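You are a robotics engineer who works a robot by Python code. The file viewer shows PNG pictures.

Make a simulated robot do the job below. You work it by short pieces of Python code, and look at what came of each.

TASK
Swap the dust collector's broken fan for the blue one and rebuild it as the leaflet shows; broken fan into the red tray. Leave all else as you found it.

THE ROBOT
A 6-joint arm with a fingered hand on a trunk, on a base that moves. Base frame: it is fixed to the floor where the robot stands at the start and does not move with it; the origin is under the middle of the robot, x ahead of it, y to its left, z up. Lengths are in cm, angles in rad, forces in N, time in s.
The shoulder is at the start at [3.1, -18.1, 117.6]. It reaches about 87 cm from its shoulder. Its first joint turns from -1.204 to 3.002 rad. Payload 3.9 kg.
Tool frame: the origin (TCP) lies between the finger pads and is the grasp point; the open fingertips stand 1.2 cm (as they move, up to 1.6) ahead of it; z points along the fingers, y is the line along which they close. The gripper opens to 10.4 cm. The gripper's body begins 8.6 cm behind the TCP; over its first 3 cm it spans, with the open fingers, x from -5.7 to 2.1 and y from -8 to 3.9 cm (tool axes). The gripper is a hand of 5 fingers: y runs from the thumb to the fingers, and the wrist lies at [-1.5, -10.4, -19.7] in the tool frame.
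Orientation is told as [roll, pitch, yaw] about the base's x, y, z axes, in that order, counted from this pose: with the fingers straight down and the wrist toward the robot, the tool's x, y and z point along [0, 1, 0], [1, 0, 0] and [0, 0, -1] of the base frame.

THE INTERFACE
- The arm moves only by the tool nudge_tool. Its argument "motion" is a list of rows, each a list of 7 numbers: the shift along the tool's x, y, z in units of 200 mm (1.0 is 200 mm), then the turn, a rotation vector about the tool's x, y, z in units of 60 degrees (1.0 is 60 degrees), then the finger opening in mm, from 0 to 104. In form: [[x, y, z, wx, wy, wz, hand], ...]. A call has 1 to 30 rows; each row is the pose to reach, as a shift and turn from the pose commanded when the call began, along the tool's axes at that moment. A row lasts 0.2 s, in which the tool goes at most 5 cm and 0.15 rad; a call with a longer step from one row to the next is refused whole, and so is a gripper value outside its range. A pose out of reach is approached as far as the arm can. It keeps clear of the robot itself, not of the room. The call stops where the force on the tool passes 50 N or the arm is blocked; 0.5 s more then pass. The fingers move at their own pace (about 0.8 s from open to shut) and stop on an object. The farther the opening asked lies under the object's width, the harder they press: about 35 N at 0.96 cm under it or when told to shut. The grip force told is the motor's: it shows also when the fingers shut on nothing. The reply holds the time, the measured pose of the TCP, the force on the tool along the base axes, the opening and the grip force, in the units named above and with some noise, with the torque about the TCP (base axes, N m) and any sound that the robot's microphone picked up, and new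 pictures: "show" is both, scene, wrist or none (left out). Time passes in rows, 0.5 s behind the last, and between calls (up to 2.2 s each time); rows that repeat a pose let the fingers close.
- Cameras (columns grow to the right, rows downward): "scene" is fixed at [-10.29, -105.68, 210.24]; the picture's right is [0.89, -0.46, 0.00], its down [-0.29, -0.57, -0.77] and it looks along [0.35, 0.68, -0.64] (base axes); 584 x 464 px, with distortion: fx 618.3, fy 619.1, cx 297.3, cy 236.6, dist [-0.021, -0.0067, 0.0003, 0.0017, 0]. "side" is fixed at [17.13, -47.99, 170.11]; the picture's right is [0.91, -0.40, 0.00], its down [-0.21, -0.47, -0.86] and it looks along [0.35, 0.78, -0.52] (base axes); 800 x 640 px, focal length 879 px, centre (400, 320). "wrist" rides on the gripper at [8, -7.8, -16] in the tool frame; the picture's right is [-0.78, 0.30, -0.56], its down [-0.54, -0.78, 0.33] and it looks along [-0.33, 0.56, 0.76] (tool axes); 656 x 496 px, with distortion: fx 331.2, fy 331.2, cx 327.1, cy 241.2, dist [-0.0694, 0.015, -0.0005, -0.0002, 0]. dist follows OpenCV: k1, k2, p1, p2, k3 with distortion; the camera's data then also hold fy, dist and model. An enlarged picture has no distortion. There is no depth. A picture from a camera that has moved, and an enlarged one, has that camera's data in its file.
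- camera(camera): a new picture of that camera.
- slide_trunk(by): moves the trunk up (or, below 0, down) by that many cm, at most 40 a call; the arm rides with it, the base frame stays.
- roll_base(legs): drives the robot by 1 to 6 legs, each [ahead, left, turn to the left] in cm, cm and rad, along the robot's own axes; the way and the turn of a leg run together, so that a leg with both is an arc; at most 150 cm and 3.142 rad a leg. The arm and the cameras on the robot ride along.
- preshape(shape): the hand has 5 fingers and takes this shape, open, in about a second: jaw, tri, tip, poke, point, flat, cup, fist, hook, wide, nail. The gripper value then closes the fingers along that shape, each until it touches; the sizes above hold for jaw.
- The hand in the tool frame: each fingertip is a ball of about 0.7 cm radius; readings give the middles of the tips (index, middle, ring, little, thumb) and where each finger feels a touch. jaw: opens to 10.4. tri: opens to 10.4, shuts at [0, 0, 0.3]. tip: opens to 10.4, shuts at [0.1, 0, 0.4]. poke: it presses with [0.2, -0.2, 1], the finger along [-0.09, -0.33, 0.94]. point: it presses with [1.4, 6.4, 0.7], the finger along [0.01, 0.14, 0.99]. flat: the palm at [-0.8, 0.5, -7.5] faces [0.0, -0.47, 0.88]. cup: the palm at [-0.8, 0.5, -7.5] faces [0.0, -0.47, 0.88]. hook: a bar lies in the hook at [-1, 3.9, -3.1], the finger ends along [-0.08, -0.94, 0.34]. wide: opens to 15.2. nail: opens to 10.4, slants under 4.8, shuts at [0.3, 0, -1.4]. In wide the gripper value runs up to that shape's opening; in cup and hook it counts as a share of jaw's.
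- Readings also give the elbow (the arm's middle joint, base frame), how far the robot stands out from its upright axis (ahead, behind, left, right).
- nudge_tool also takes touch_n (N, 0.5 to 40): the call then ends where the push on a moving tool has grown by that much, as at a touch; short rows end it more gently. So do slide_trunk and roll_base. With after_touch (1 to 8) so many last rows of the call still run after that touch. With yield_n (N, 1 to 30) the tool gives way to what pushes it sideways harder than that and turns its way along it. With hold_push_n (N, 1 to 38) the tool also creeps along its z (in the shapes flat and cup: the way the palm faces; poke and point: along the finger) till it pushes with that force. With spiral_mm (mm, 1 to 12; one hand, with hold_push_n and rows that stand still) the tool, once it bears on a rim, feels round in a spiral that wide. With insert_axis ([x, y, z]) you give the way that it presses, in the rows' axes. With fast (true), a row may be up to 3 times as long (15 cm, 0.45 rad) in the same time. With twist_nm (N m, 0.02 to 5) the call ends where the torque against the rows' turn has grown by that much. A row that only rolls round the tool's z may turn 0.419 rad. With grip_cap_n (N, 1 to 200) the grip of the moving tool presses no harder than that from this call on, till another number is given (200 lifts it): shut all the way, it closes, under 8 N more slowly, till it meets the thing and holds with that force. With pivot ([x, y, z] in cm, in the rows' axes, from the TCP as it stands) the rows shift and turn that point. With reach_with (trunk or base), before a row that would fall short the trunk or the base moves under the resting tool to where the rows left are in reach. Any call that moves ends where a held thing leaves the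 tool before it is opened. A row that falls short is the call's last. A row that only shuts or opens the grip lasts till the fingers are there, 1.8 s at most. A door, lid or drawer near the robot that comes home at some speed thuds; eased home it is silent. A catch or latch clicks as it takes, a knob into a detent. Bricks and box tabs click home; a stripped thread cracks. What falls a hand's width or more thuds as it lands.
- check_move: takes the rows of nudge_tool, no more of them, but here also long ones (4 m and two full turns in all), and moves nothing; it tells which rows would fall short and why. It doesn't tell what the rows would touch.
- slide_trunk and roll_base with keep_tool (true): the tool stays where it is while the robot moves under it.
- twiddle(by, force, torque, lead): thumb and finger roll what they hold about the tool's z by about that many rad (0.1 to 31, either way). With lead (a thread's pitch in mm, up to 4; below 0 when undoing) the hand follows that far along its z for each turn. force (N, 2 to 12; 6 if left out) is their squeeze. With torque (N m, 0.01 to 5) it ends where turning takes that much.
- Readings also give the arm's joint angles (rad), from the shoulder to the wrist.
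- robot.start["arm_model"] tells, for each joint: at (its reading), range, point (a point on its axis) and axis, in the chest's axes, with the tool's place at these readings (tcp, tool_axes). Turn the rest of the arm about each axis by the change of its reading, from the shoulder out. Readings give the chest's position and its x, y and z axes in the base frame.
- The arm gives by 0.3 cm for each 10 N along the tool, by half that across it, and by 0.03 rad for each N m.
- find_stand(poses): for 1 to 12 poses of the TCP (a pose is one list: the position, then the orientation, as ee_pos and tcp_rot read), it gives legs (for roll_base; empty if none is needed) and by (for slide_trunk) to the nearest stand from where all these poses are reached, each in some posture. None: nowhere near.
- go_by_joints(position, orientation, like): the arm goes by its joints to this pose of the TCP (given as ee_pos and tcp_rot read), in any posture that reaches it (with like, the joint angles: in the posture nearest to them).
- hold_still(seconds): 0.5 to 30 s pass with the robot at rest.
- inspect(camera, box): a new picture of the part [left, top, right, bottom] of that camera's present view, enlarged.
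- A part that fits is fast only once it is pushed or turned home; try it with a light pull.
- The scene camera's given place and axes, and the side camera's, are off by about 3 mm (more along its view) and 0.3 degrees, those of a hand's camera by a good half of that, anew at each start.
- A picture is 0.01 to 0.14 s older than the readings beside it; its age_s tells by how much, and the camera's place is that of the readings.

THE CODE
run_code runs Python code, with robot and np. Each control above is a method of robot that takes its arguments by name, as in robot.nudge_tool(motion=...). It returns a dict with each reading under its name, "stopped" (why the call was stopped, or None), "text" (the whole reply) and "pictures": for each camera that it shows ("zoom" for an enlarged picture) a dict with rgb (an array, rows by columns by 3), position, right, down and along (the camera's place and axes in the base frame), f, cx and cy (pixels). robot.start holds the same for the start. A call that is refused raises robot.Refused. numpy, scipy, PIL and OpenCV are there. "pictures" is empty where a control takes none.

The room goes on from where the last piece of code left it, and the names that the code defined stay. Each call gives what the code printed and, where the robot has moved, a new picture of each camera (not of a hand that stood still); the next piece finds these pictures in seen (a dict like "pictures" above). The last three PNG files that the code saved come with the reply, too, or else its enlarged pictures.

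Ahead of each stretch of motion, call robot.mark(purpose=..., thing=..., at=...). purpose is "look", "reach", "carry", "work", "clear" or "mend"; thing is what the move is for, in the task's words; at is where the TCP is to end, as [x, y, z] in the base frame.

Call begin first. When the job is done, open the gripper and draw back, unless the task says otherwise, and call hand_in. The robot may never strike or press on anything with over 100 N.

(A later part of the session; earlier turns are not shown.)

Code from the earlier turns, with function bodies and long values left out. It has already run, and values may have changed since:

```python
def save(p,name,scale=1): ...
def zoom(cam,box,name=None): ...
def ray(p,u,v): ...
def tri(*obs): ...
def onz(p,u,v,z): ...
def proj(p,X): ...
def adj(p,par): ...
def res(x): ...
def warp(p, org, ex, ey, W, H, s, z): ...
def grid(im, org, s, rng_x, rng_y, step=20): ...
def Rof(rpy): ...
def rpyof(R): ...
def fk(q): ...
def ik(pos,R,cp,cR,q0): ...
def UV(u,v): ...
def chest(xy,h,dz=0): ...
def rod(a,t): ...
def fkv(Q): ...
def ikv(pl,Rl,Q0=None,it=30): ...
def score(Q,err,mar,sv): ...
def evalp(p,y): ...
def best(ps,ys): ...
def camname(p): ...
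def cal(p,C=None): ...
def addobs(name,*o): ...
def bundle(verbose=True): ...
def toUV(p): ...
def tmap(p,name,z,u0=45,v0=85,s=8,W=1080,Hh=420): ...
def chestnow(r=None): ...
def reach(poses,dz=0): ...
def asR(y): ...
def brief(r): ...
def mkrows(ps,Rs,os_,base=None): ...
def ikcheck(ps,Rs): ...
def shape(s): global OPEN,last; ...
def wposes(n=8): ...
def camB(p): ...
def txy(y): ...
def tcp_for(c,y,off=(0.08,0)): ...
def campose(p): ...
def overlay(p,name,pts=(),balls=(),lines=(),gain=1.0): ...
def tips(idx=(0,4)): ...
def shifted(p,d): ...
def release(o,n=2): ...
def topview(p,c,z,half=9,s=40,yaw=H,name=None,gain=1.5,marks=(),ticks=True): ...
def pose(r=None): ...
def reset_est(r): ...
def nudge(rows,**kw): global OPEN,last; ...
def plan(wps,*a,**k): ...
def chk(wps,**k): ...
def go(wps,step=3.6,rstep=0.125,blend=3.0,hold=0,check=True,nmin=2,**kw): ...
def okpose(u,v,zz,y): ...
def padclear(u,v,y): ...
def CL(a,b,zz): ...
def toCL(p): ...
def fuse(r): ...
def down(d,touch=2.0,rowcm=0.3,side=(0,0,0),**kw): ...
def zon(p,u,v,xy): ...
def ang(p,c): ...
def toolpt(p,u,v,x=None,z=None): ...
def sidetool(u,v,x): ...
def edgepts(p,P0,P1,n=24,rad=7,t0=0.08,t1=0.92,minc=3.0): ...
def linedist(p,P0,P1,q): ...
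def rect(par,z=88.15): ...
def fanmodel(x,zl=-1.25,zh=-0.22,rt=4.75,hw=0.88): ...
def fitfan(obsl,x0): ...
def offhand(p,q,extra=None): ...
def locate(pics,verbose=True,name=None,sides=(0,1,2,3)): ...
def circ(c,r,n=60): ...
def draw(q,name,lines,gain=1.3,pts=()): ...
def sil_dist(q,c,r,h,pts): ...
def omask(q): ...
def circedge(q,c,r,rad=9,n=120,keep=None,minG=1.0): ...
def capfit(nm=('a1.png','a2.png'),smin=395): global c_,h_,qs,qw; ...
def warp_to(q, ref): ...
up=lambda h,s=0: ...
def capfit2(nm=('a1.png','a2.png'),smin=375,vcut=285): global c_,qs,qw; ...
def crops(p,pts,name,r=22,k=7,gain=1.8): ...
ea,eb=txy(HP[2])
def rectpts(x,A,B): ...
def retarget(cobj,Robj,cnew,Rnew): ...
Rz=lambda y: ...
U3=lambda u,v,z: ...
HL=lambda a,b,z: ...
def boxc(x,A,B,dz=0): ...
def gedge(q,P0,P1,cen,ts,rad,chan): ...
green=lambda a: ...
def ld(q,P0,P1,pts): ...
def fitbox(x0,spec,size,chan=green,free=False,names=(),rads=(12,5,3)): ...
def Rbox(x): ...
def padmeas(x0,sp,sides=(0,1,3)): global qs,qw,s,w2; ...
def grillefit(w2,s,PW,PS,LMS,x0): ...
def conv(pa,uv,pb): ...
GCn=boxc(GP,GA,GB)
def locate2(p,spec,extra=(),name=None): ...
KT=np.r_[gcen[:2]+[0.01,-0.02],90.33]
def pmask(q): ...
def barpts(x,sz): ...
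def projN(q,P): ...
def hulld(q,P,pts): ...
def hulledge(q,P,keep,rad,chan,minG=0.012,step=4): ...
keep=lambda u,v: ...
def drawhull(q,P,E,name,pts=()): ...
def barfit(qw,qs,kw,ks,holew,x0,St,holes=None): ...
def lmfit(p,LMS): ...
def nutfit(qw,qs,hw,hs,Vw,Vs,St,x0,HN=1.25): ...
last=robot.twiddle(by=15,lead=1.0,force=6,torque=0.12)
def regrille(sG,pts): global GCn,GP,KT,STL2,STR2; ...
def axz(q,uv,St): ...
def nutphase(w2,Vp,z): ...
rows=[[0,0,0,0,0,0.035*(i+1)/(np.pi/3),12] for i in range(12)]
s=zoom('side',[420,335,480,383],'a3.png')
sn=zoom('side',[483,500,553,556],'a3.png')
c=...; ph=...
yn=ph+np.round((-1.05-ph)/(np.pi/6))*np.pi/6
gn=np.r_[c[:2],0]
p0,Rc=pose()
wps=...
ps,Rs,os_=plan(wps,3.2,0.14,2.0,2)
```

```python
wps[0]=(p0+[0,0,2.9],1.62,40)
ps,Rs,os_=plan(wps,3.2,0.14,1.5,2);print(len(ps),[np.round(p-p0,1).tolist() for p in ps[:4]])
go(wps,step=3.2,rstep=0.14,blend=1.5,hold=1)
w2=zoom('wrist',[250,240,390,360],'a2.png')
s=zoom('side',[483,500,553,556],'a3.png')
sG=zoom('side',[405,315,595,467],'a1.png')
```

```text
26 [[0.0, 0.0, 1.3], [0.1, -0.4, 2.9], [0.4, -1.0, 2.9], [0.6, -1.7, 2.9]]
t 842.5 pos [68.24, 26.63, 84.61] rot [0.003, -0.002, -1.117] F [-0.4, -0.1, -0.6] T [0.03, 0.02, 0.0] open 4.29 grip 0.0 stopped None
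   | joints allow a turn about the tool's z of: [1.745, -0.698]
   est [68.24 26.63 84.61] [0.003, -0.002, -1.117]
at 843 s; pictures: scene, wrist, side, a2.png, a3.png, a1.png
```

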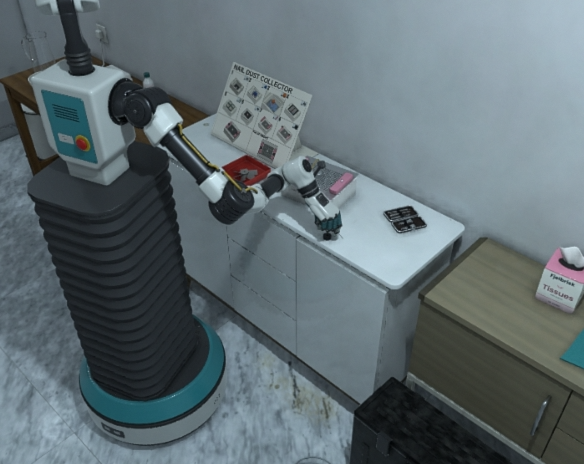

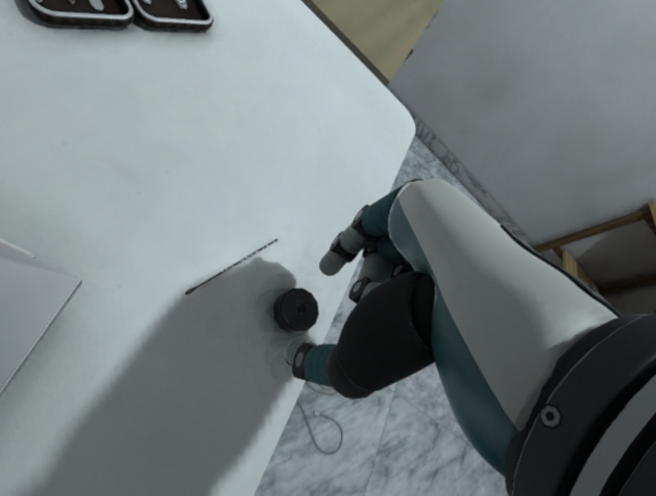

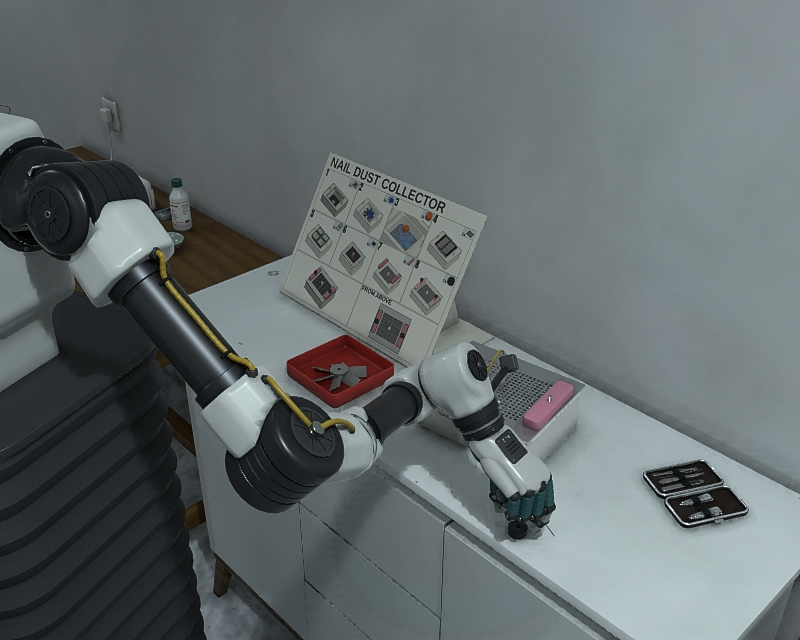

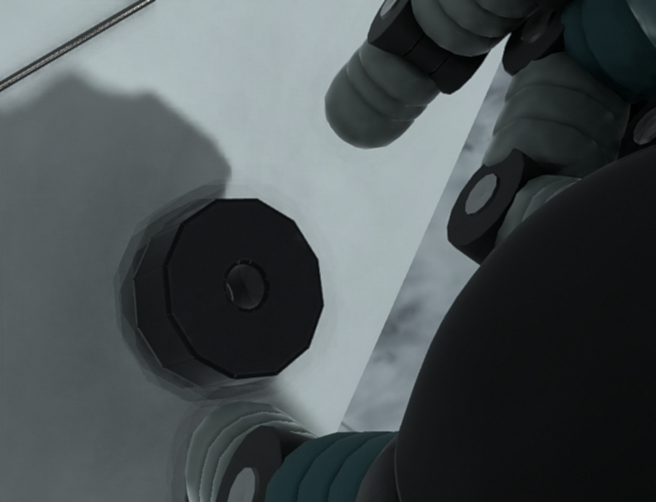

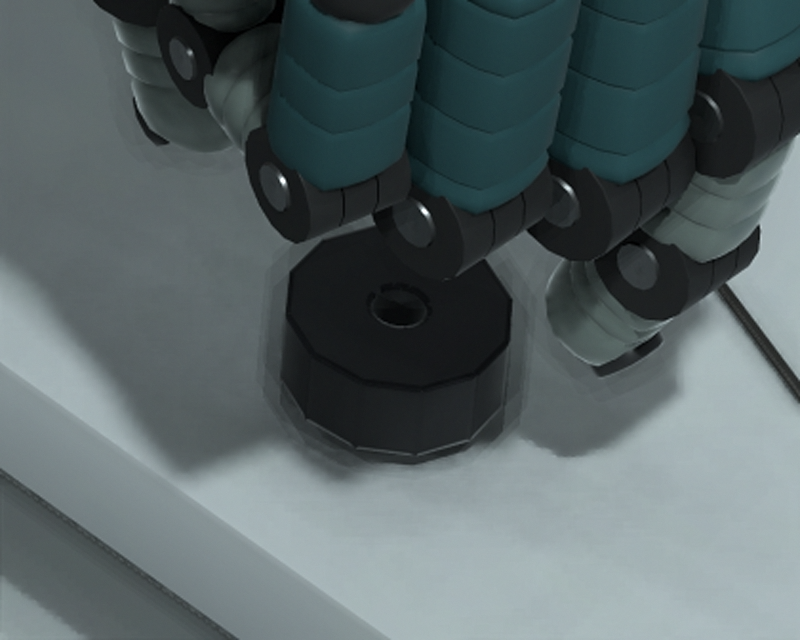

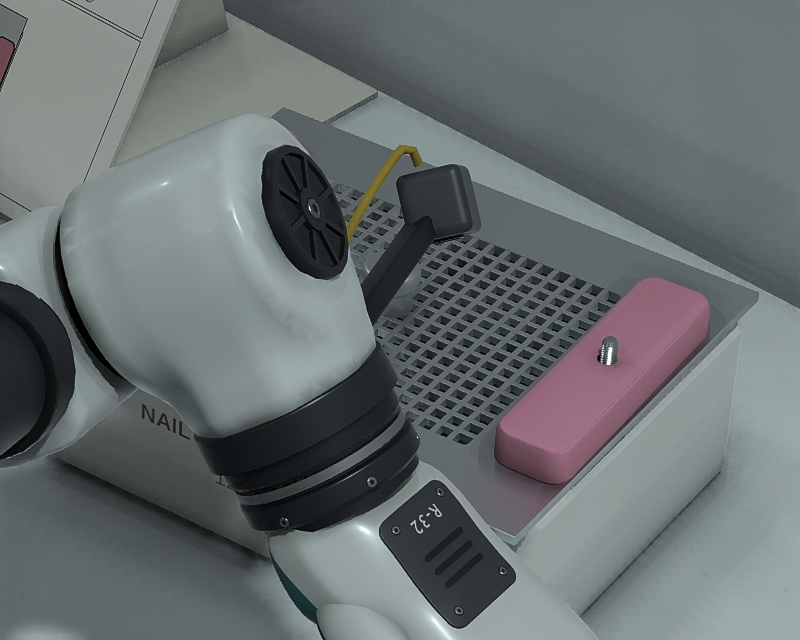

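```python
k3,r_=tri((cal(w2),247,286),(cal(s),399,305));pp,Rr=campose(w2);print(k3,r_,Rr.T@(k3-pp))
ax,ay=txy(yn);p0,Rc=pose()
d=np.r_[(k3-pp)[:2],0]-0.03*ax+0.05*ay;dz=pp[2]-(k3[2]+0.03);print(d,dz)
ps=[p0+d*min(1,(i+1)/3)-[0,0,dz*(i+1)/6] for i in range(6)]
nudge(mkrows(ps,[Rof([0,0,yn])]*6,[42,42,41,40,39,38]),touch_n=2.0)
p0,Rc=pose()
nudge(mkrows([p0]*3,[Rc]*3,[15,15,15]),grip_cap_n=7)
print(last['fingertips'])
w2=zoom('wrist',[250,240,390,360],'a2.png')
s=zoom('side',[483,500,553,556],'a3.png')
```

```text
[68.27 26.69 82.57] [0.04, 0.04] [0.25 0.01 2.15]
[0.23 0.04 0.  ] 2.1152627016612797
t 844.2 pos [68.59, 26.53, 82.36] rot [0.005, 0.0, -1.123] F [-0.1, -0.1, 0.8] T [-0.01, 0.02, -0.02] open 3.6 grip 0.1 stopped None
   | joints allow a turn about the tool's z of: [1.396, -1.396]
   est [68.56 26.57 82.4 ] [0.003, -0.0, -1.122]
t 845.9 pos [68.7, 26.61, 82.32] rot [0.005, 0.0, -1.123] F [-0.1, -0.1, 0.3] T [-0.04, 0.02, 0.02] open 2.0 grip 6.9 stopped None
   | mean force: [0.01, 0.03, 0.25]
   | touch: [[0.02, 1.41, 0.44], -, -, -, [0.01, -1.3, 0.21]]
   | joints allow a turn about the tool's z of: [1.396, -1.396]
   est [68.56 26.57 82.4 ] [0.003, -0.0, -1.122]
[[0.01, 1.93, 0.38], [-0.78, -0.34, -5.61], [-2.52, -0.61, -6.43], [-3.58, -0.63, -6.94], [0.02, -1.83, 0.26]]
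at 846 s; pictures: scene, wrist, side, a2.png, a3.png
```

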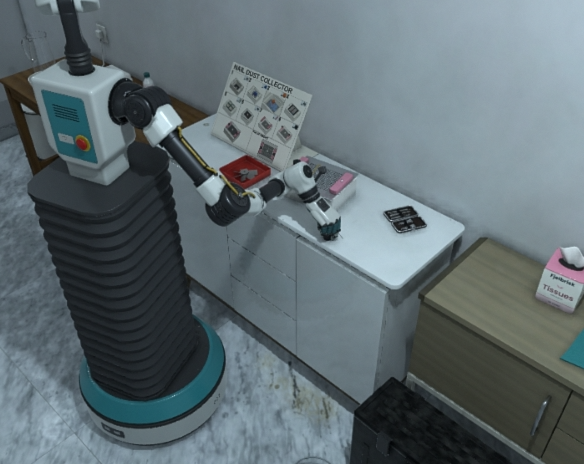

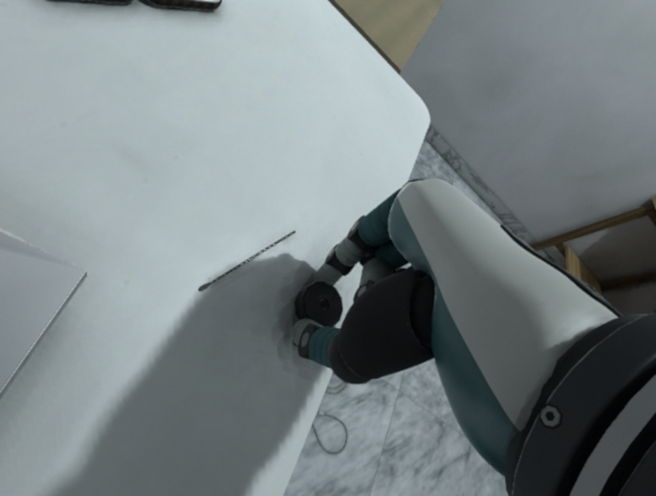

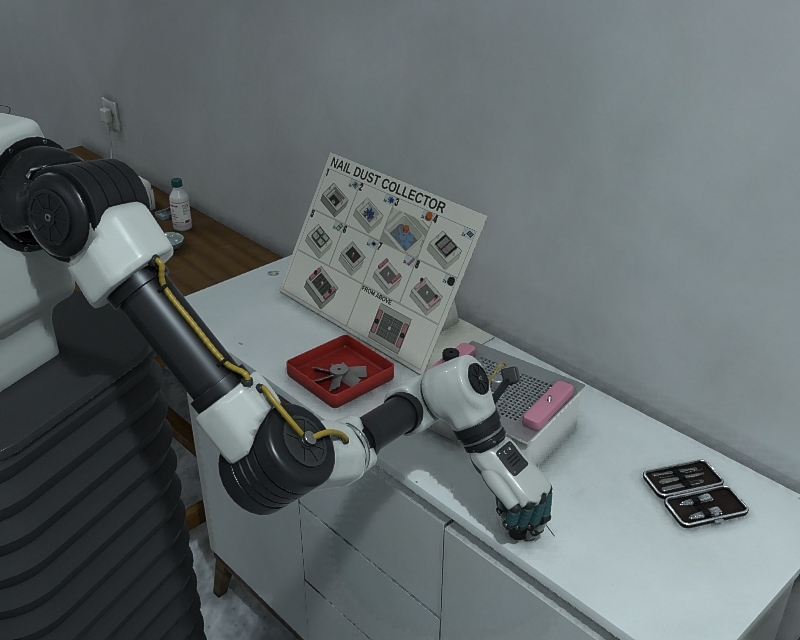

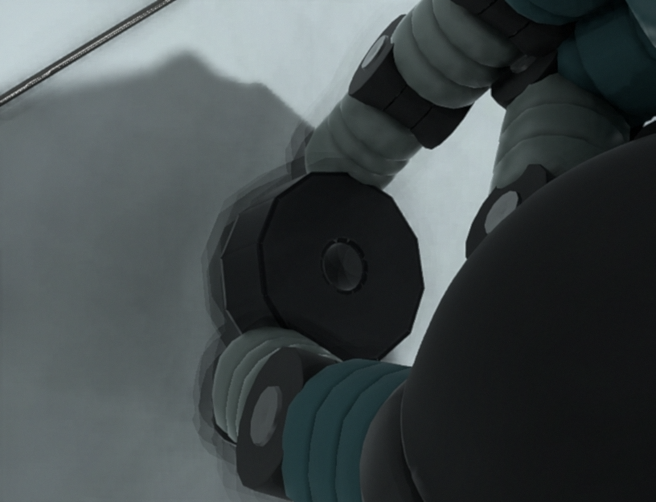

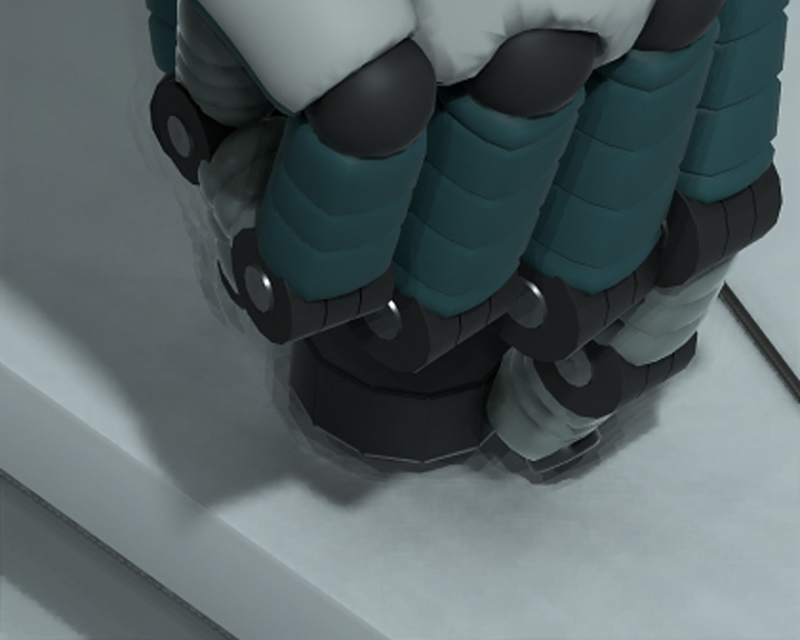

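```python
ht=toolpt(w2,345,265,z=-0.17);print(ht)
y1=0.2;ax,ay=txy(y1)
hv=np.r_[STR2,92.8]-ht[0]*ax-ht[1]*ay
robot.mark(purpose='carry',thing='right thumb nut',at=[float(hv[0]),float(hv[1]),91.8])
p0,Rc=pose()
wps=[(p0+[0,0,4],yn,None),(HL(-11.5,-12.5,91.8),-1.08,None),(HL(-9.8,-5,93.5),-0.75,None),(hv+[0,0,0.7],0.05,None),(hv,y1,None)]
ps,Rs,os_=plan(wps,2.5,0.125,2.0,2);print(len(ps))
print(chk(wps,step=2.5,rstep=0.125,blend=2.0)['text'])
go(wps,step=2.5,rstep=0.125,blend=2.0,hold=2)
w2=zoom('wrist',[250,240,390,360],'a2.png')
s=zoom('side',[520,368,580,416],'a3.png')
wG=zoom('wrist',[20,60,470,496],'a1.png')
```

```text
[-0.03 -0.01 -0.17]
18
every row is in reach
fingertips at the last pose, as now bent (base frame): [[84.0, 42.1, 92.4], [82.0, 40.9, 98.4], [82.0, 39.2, 99.2], [82.1, 38.1, 99.7], [80.3, 41.4, 92.5]]
t 850.7 pos [82.22, 41.76, 92.76] rot [-0.003, 0.004, 0.197] F [-0.1, -0.1, 0.2] T [0.01, -0.01, -0.01] open 2.0 grip 6.8 stopped None
   | mean force: [0.17, 0.2, -0.26]
   | touch: [[-0.02, 1.41, 0.46], -, -, -, [-0.06, -1.28, 0.22]]
   | joints allow a turn about the tool's z of: [1.745, -1.047]
   est [82.2  41.74 92.76] [-0.002, 0.003, 0.198]
at 851 s; pictures: scene, wrist, side, a2.png, a3.png, a1.png
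```

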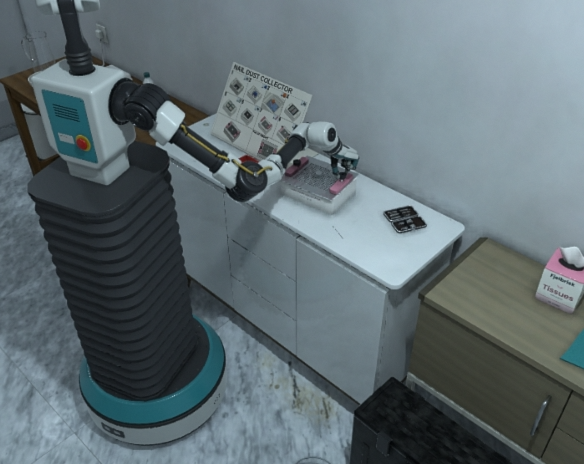

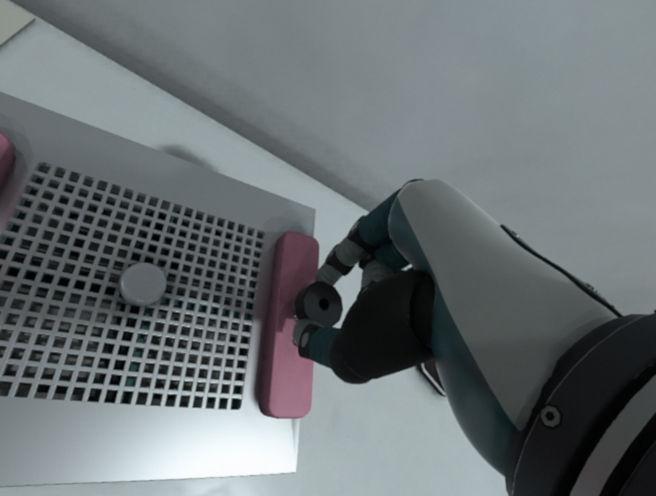

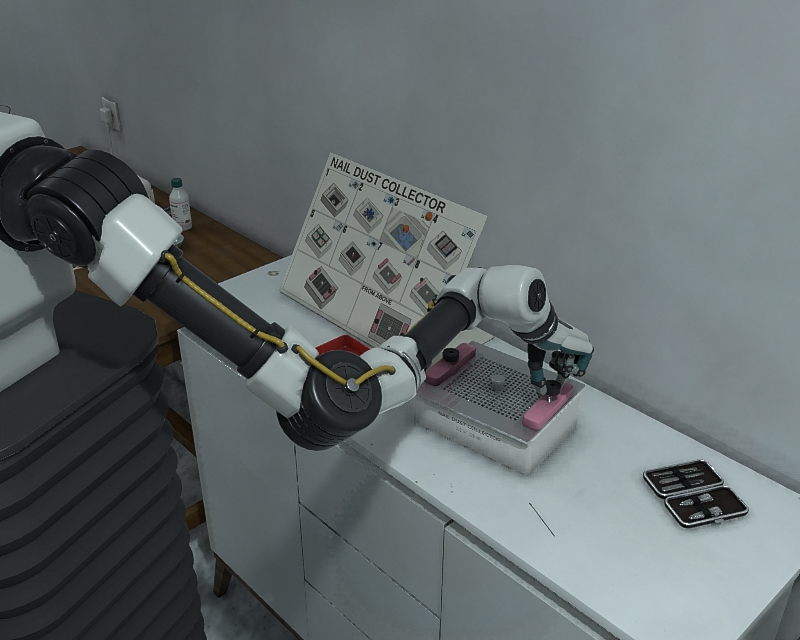

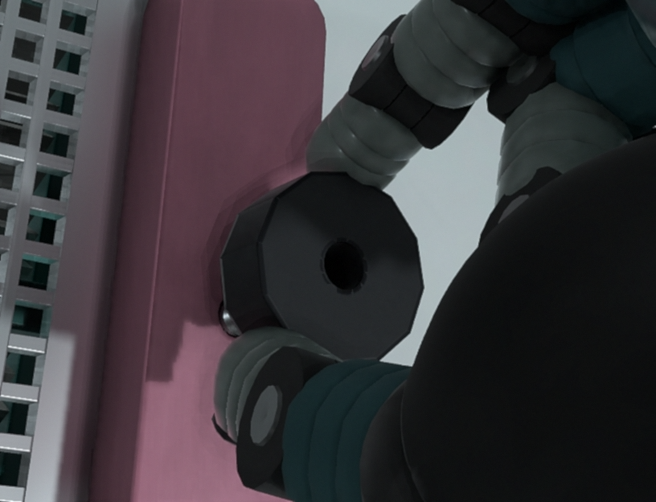

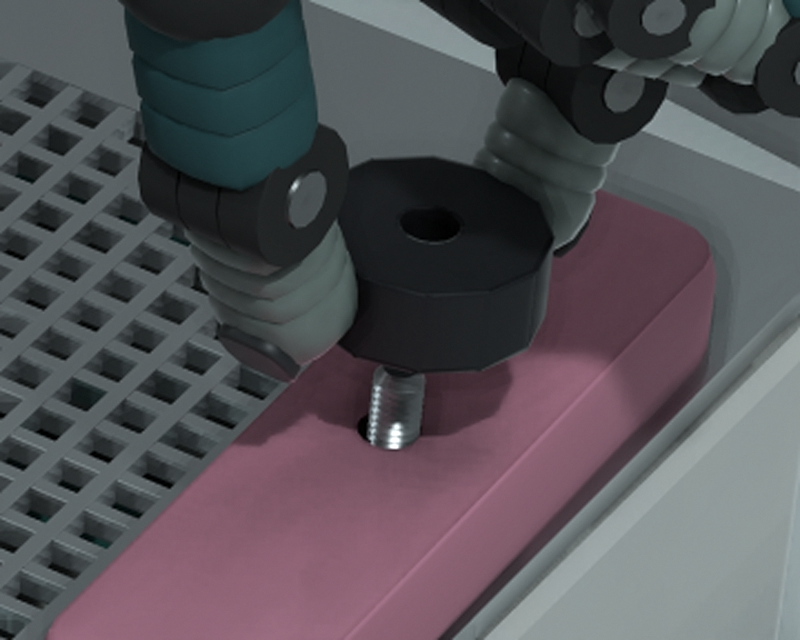

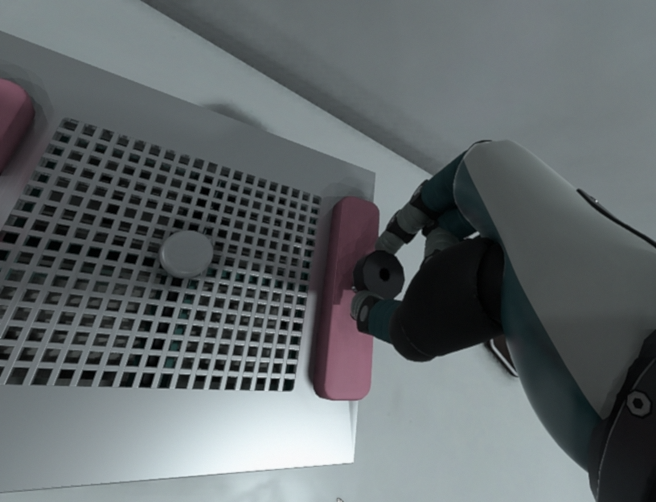

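```python
wG=zoom('wrist',[100,190,400,490])
pts=[proj(cal(wG),X_) for X_ in [GCn[0],GCn[3],KT]];print(pts)
crops(wG,pts,'a1.png',gain=1.3,r=40,k=4)
crops(w2,[(345,265),(235,318)],'a2.png',gain=2.2,r=40,k=4);crops(s,[(431,224),(394,433)],'a3.png',gain=2.2,r=40,k=4)
print(proj(cal(s),np.r_[STR2,91.0]),proj(cal(s),np.r_[STR2,90.05]),proj(cal(w2),np.r_[STR2,90.05]))
```

```text
[array([442.06,  28.08]), array([408.88, 453.62]), array([166.3 , 139.55])]
[399.37 364.9 ] [392.06 432.09] [246.67 300.21]
at 851 s; pictures: a1.png, a2.png, a3.png
```

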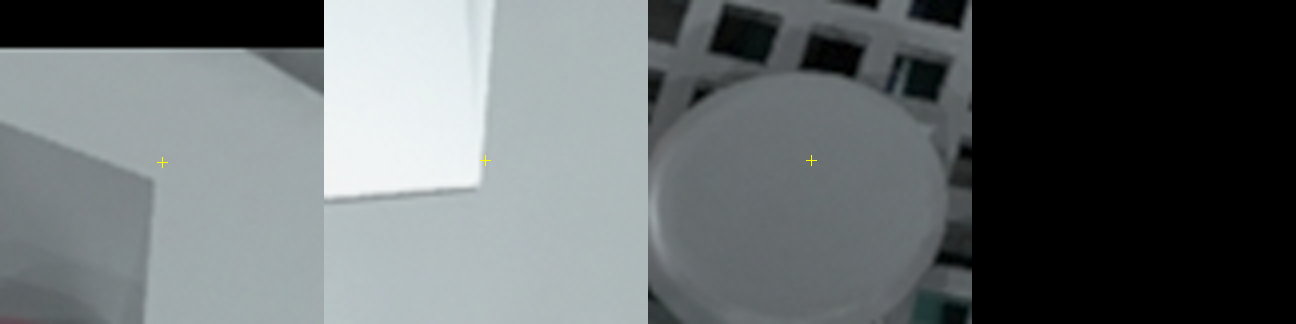

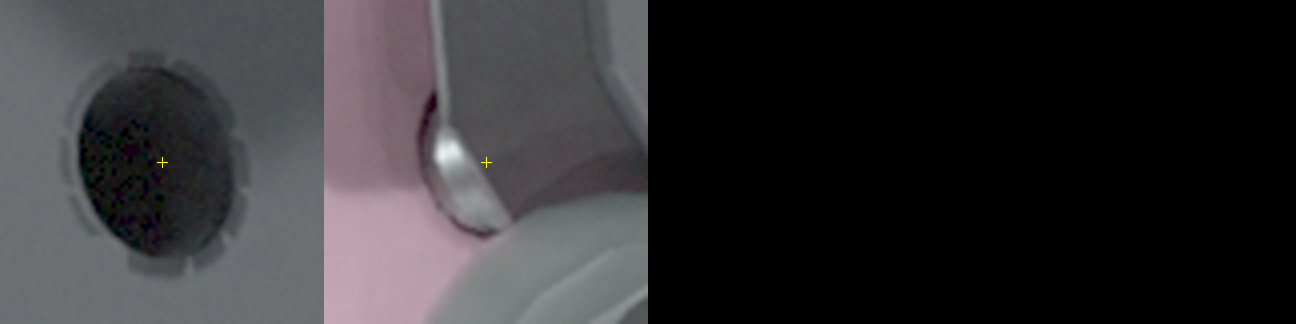

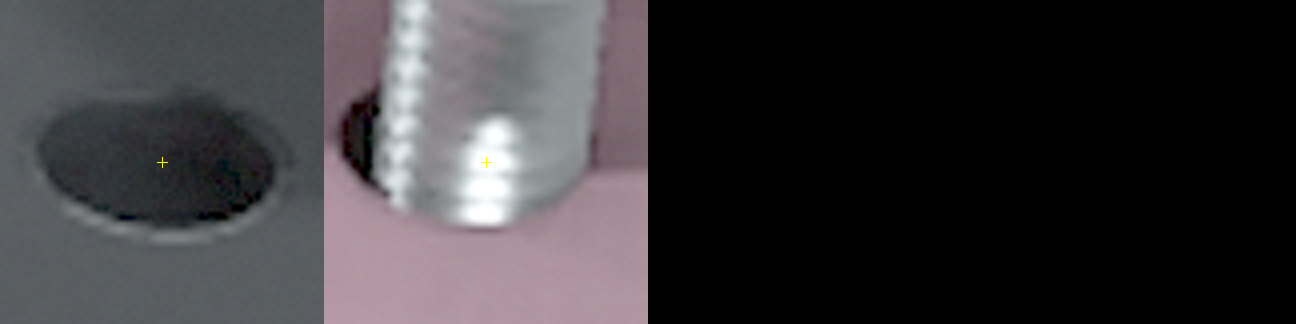

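```python
qs=cal(s)
stb=onz(qs,393.6,432,90.05);print(stb,STR2);STR3=(stb[:2]+STR2)/2*0+stb[:2]
xc=lmfit(wG,[(GCn[0],(440.1,32.6),0.7),(GCn[3],(407.8,460.2),0.7),(KT,(163.1,149),1.2),(stb,conv(w2,(238.5,317),wG),0.8)])
qw=adj(cal(w2),xc)
h3,r_=tri((qw,343.8,265.2),(qs,429.8,223.8));print(h3,r_)
Vw=[(311,172,0),(344,173,0),(386,192,0),(417,237,0),(424,289,0),(409,336,0),(220,259,1),(237,214,1),(225,308,1)]
Vs=[(432,157,0),(371,160,0),(553,240,0),(482,372,1),(420,373,1),(363,359,1),(529,349,1),(547,314,1)]
NX,bot=nutfit(qw,qs,np.array([343.8,265.2]),np.array([429.8,223.8]),Vw,Vs,STR3,np.r_[h3,0,0,0.198+np.pi/12],HN=1.4)
```

```text
[82.04 41.54 90.05] [82.03 41.55]
corr [ 0.4 -0.5 -0.9] [0.2  0.11 0.12] res [ 0.1  0.3 -1.4  0.3  0.2 -1.1  1.6 -0.3]
[82.31 41.64 92.83] [0.01, 0.01]
nut [82.308, 41.64, 92.832, 0.001, -0.011, 0.46, 1.391, 1.103] res 1.23 
 bottom-stud a,b,z -0.067 0.283 0.43  top a,b -0.051 0.284
at 851 s; pictures: a1.png, a2.png
```

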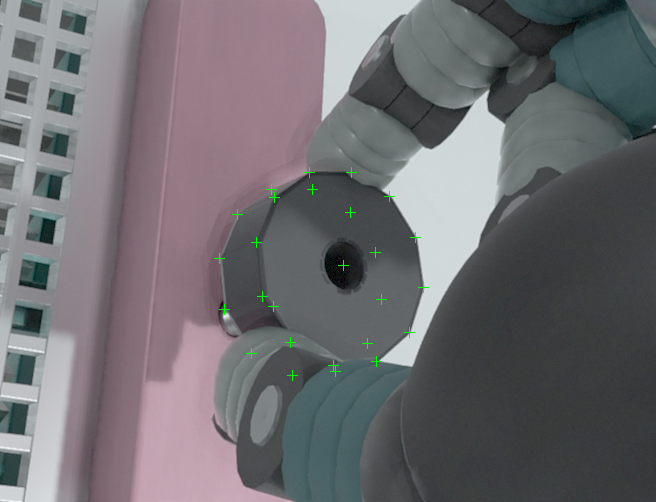

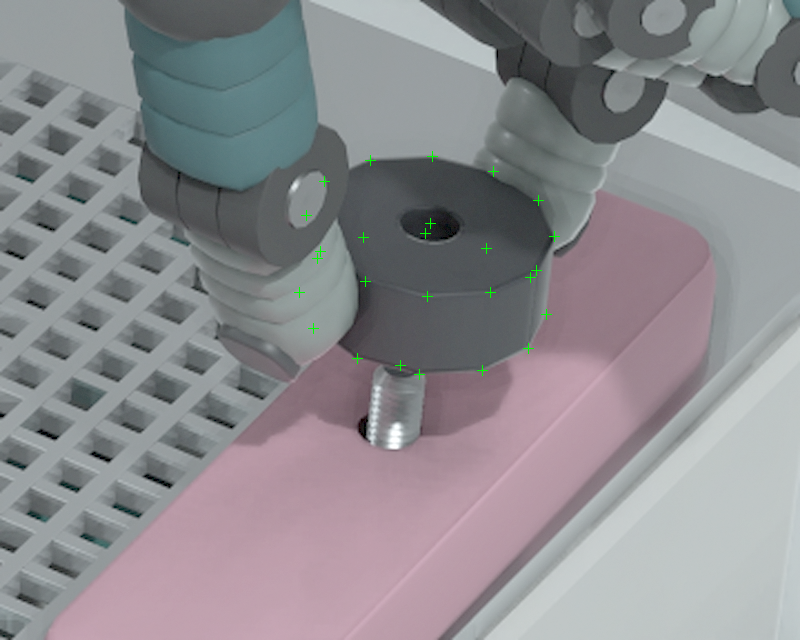

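```python
p0,Rc=pose();pn=p0+0.06*ea-0.283*eb-[0,0,0.25]
go([(pn,rpyof(Rc),None)],step=0.2,hold=2)
w2=zoom('wrist',[250,240,390,360],'a2.png')
s=zoom('side',[520,368,580,416],'a3.png')
wG=zoom('wrist',[100,190,400,490])
pts=[proj(cal(wG),X_) for X_ in [GCn[0],GCn[3],KT]];print(pts)
crops(wG,pts,'a1.png',gain=1.3,r=40,k=4)
```

```text
t 852.0 pos [81.68, 41.58, 92.44] rot [-0.003, 0.004, 0.197] F [-1.0, 0.2, 0.2] T [-0.01, 0.0, 0.01] open 2.0 grip 7.7 stopped None
   | mean force: [-0.11, -0.13, -0.16]
   | touch: [[0.03, 1.35, 0.46], -, -, -, [-0.01, -1.29, 0.27]]
   | joints allow a turn about the tool's z of: [1.745, -1.222]
   est [81.76 41.6  92.46] [-0.003, 0.004, 0.197]
[array([443.59,  20.82]), array([410.75, 444.11]), array([168.56, 127.35])]
at 852 s; pictures: scene, wrist, side, a2.png, a3.png, a1.png
```

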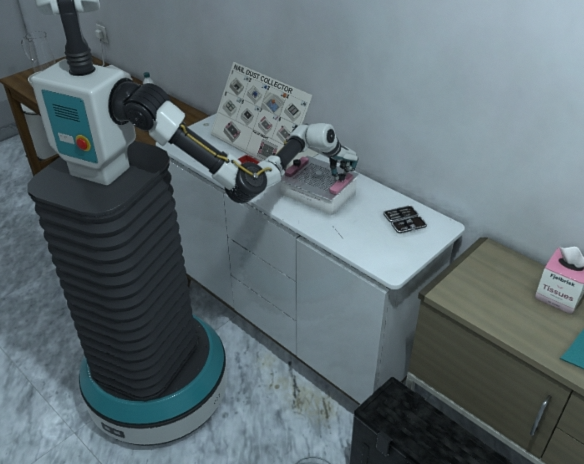

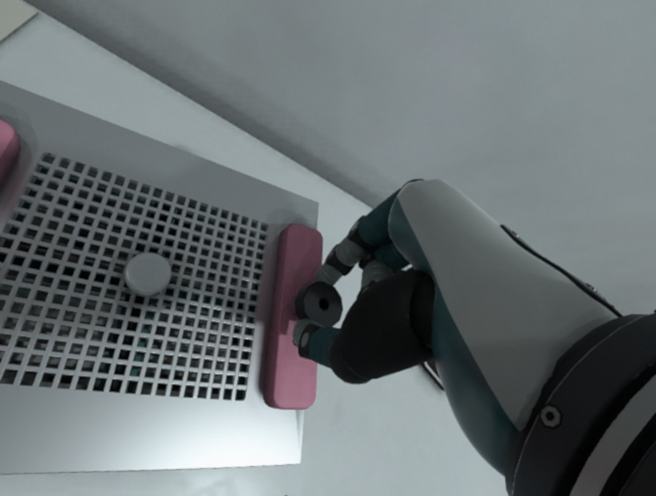

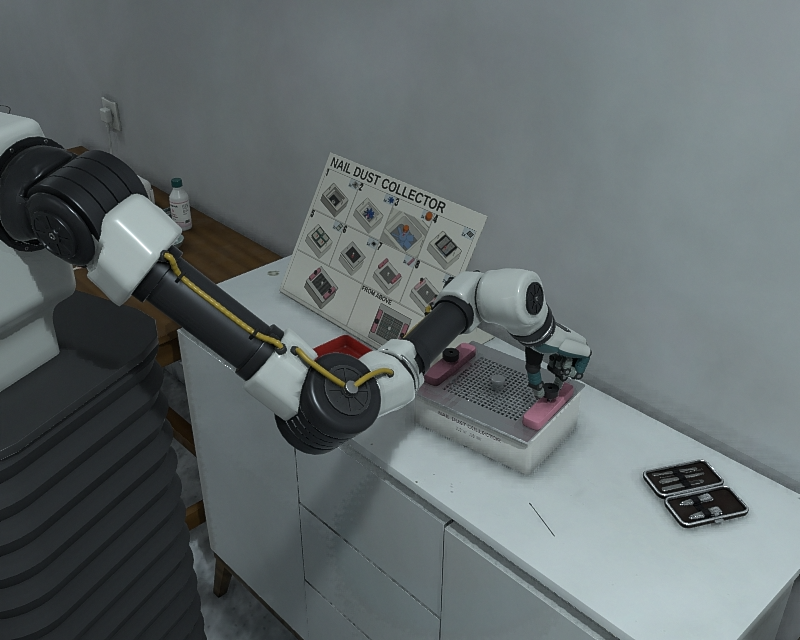

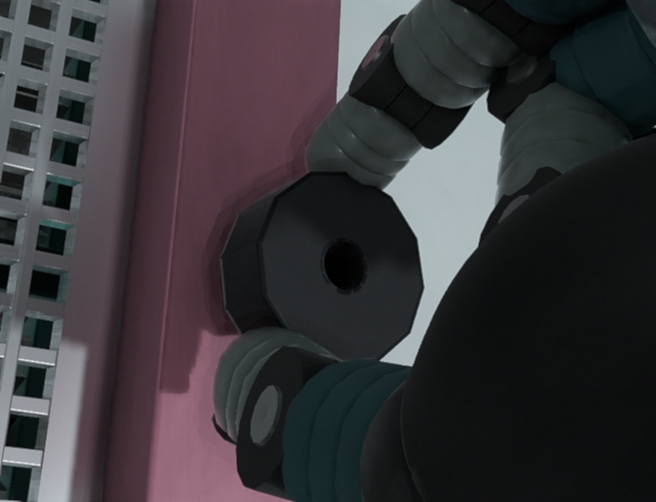

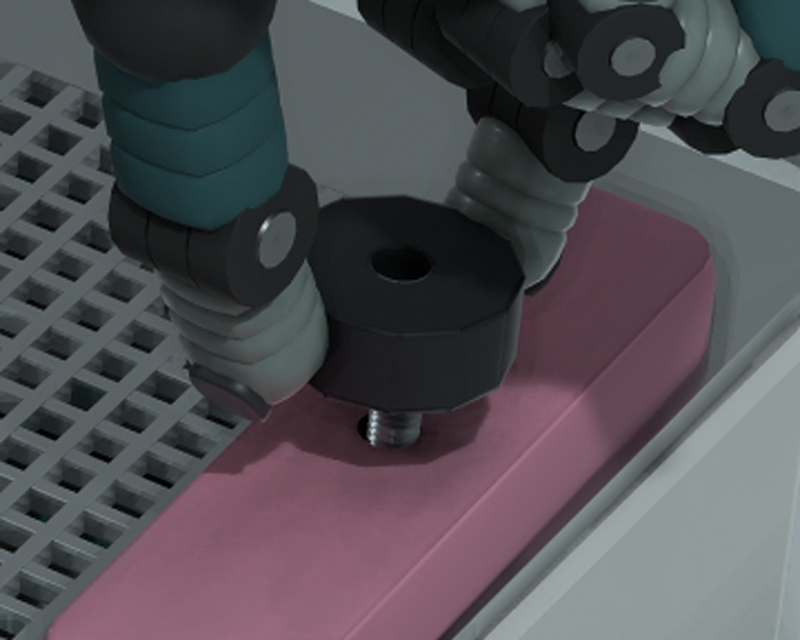

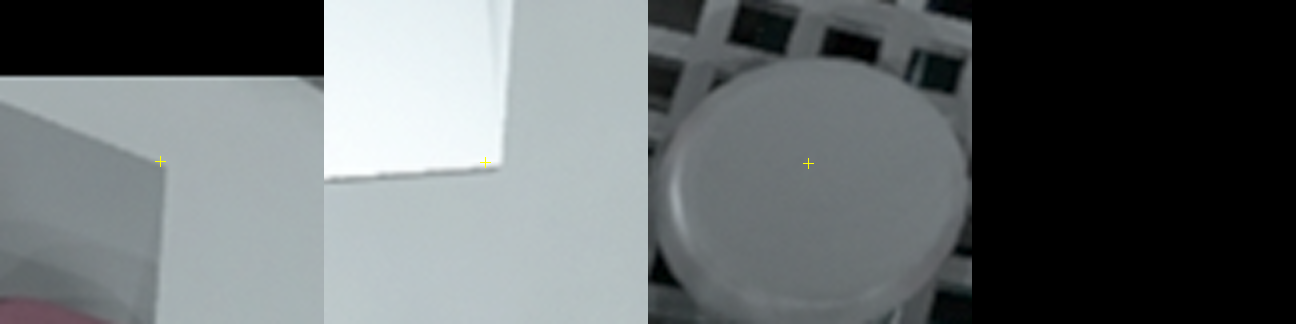

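```python
xc=lmfit(wG,[(GCn[0],(445.0,21.9),0.7),(GCn[3],(414.7,445.3),0.7),(KT,(171.3,132.3),1.2)])
qw=adj(cal(w2),xc);qs=cal(s)
h3,r_=tri((qw,343.8,265.2),(qs,400.8,262.7));d=h3-np.r_[STR3,91];print(h3,r_,d@ea,d@eb,d[2])
print('axis in side view',proj(qs,np.r_[STR3,h3[2]]))
```

```text
corr [ 0.5  0.1 -1.3] [-0.    0.14 -0.01] res [ 0.6  0.6 -1.1  0.6  0.7 -1.7]
[81.83 41.48 92.52] [0.01, 0.01] 0.057575287936966944 -0.2085523918448891 1.522933496505729
axis in side view [412.5 256.6]
at 852 s; pictures: none, as the robot has not moved
```

```python
p0,Rc=pose();pn=p0-0.045*ea+0.19*eb-[0,0,0.03]
nudge(mkrows([p0*0.5+pn*0.5,pn,pn],[Rc]*3,[15]*3),touch_n=1.6)
w2=zoom('wrist',[250,240,390,360],'a2.png')
s=zoom('side',[520,368,580,416],'a3.png')
wG=zoom('wrist',[100,190,400,490])
pts=[proj(cal(wG),X_) for X_ in [GCn[0],GCn[3],KT]];print(pts)
crops(wG,pts,'a1.png',gain=1.3,r=40,k=4)
```

```text
t 852.8 pos [81.94, 41.55, 92.49] rot [-0.003, 0.004, 0.197] F [-0.2, 0.6, 0.1] T [0.02, -0.03, 0.02] open 2.0 grip 7.1 stopped None
   | touch: [[-0.02, 1.32, 0.4], -, -, -, [-0.02, -1.3, 0.29]]
   | joints allow a turn about the tool's z of: [1.745, -1.047]
   est [81.94 41.59 92.47] [-0.003, 0.004, 0.197]
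[array([442.12,  24.72]), array([408.48, 451.31]), array([164.56, 134.67])]
at 853 s; pictures: scene, wrist, side, a2.png, a3.png, a1.png
```

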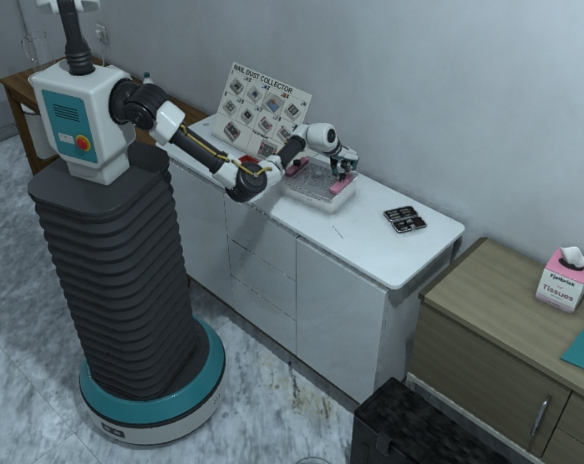

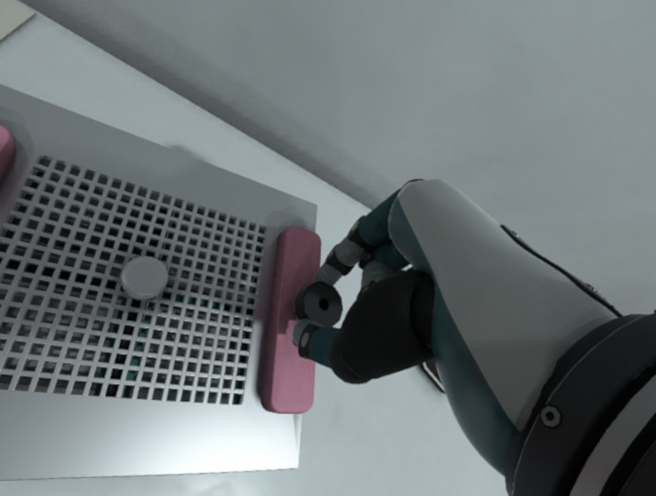

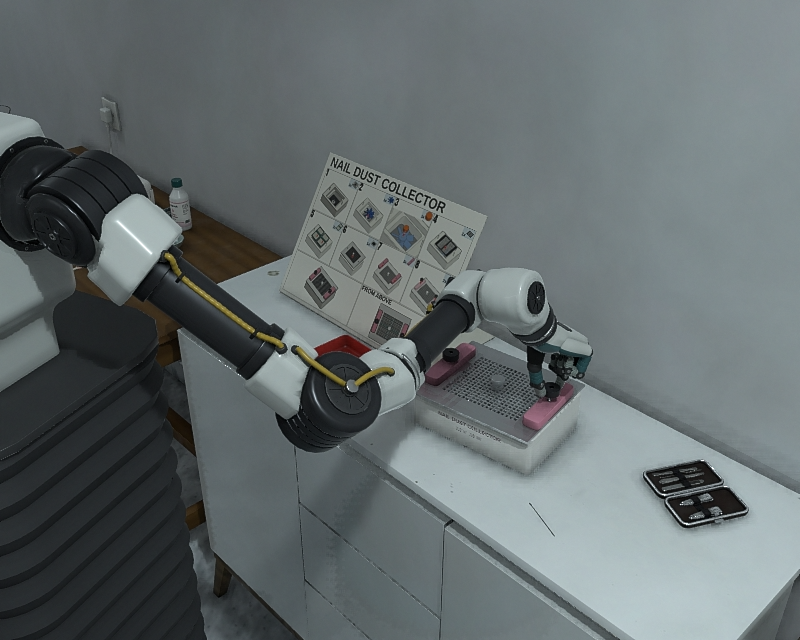

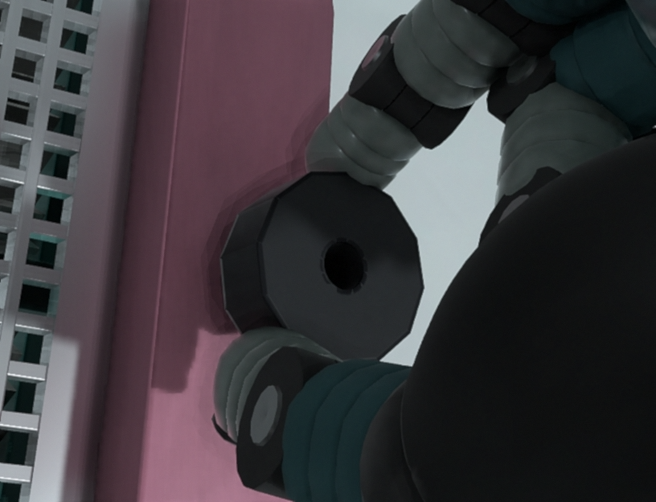

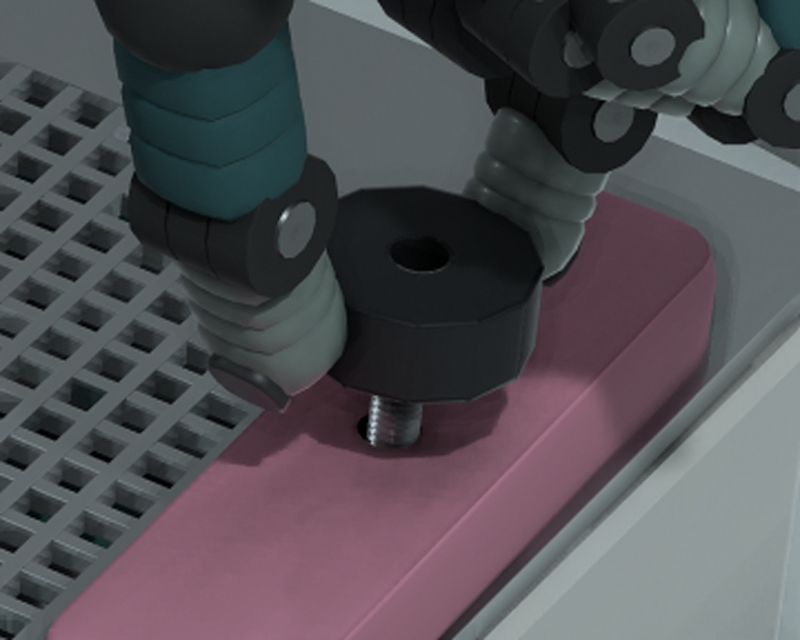

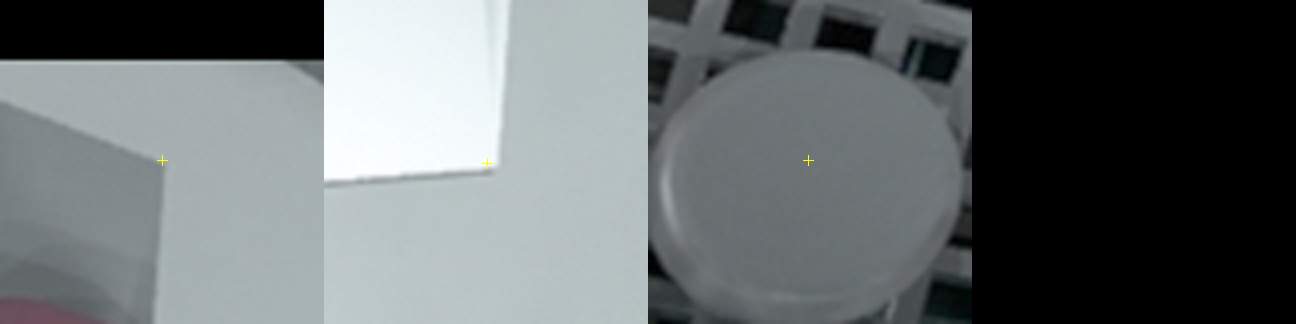

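```python
xc=lmfit(wG,[(GCn[0],(442.9,25.9),0.7),(GCn[3],(410.9,452.8),0.7),(KT,(165.7,139),1.2)])
qw=adj(cal(w2),xc);qs=cal(s)
h3,r_=tri((qw,343.8,265.2),(qs,419,254));d=h3-np.r_[STR3,91];print(h3,r_,d@ea,d@eb,d[2])
dd=-np.r_[d[:2],0]*0.7+0.01*ea
assert np.linalg.norm(dd)<0.15
p0,Rn=pose();pn=p0+dd
ps=[pn]+[pn-[0,0,k] for k in (0.08,0.16,0.24,0.32,0.4,0.5,0.6,0.7,0.8,0.9,1.0)]
nudge(mkrows(ps,[Rn]*len(ps),[15]*len(ps)),touch_n=1.6)
w2=zoom('wrist',[250,240,390,360],'a2.png')
s=zoom('side',[520,368,580,416],'a3.png')
```

```text
corr [ 0.4  0.  -1. ] [0.02 0.1  0.01] res [ 0.3  0.4 -0.8  0.5  0.7 -1.3]
[82.1  41.5  92.56] [0.0, 0.0] -0.060550183110198816 0.02874114016410081 1.5598241852836736
t 855.5 pos [82.0, 41.74, 91.8] rot [-0.001, 0.004, 0.197] F [-0.7, 0.1, 0.1] T [-0.04, 0.03, -0.02] open 1.99 grip 7.0 stopped stopped in row 11: the force on the tool changed by as much as was asked; the commanded pose now lies on the row's line, as far along as the tool got
   | touch: [[0.03, 1.36, 0.36], -, -, -, [0.0, -1.36, 0.23]]
   | joints allow a turn about the tool's z of: [1.745, -1.047]
   | stopped in row 11: the force on the tool changed by as much as was asked; the commanded pose now lies on the row's line, as far along as the tool got
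   est [81.97 41.7  91.8 ] [-0.002, 0.004, 0.197]
at 856 s; pictures: scene, wrist, side, a2.png, a3.png
```

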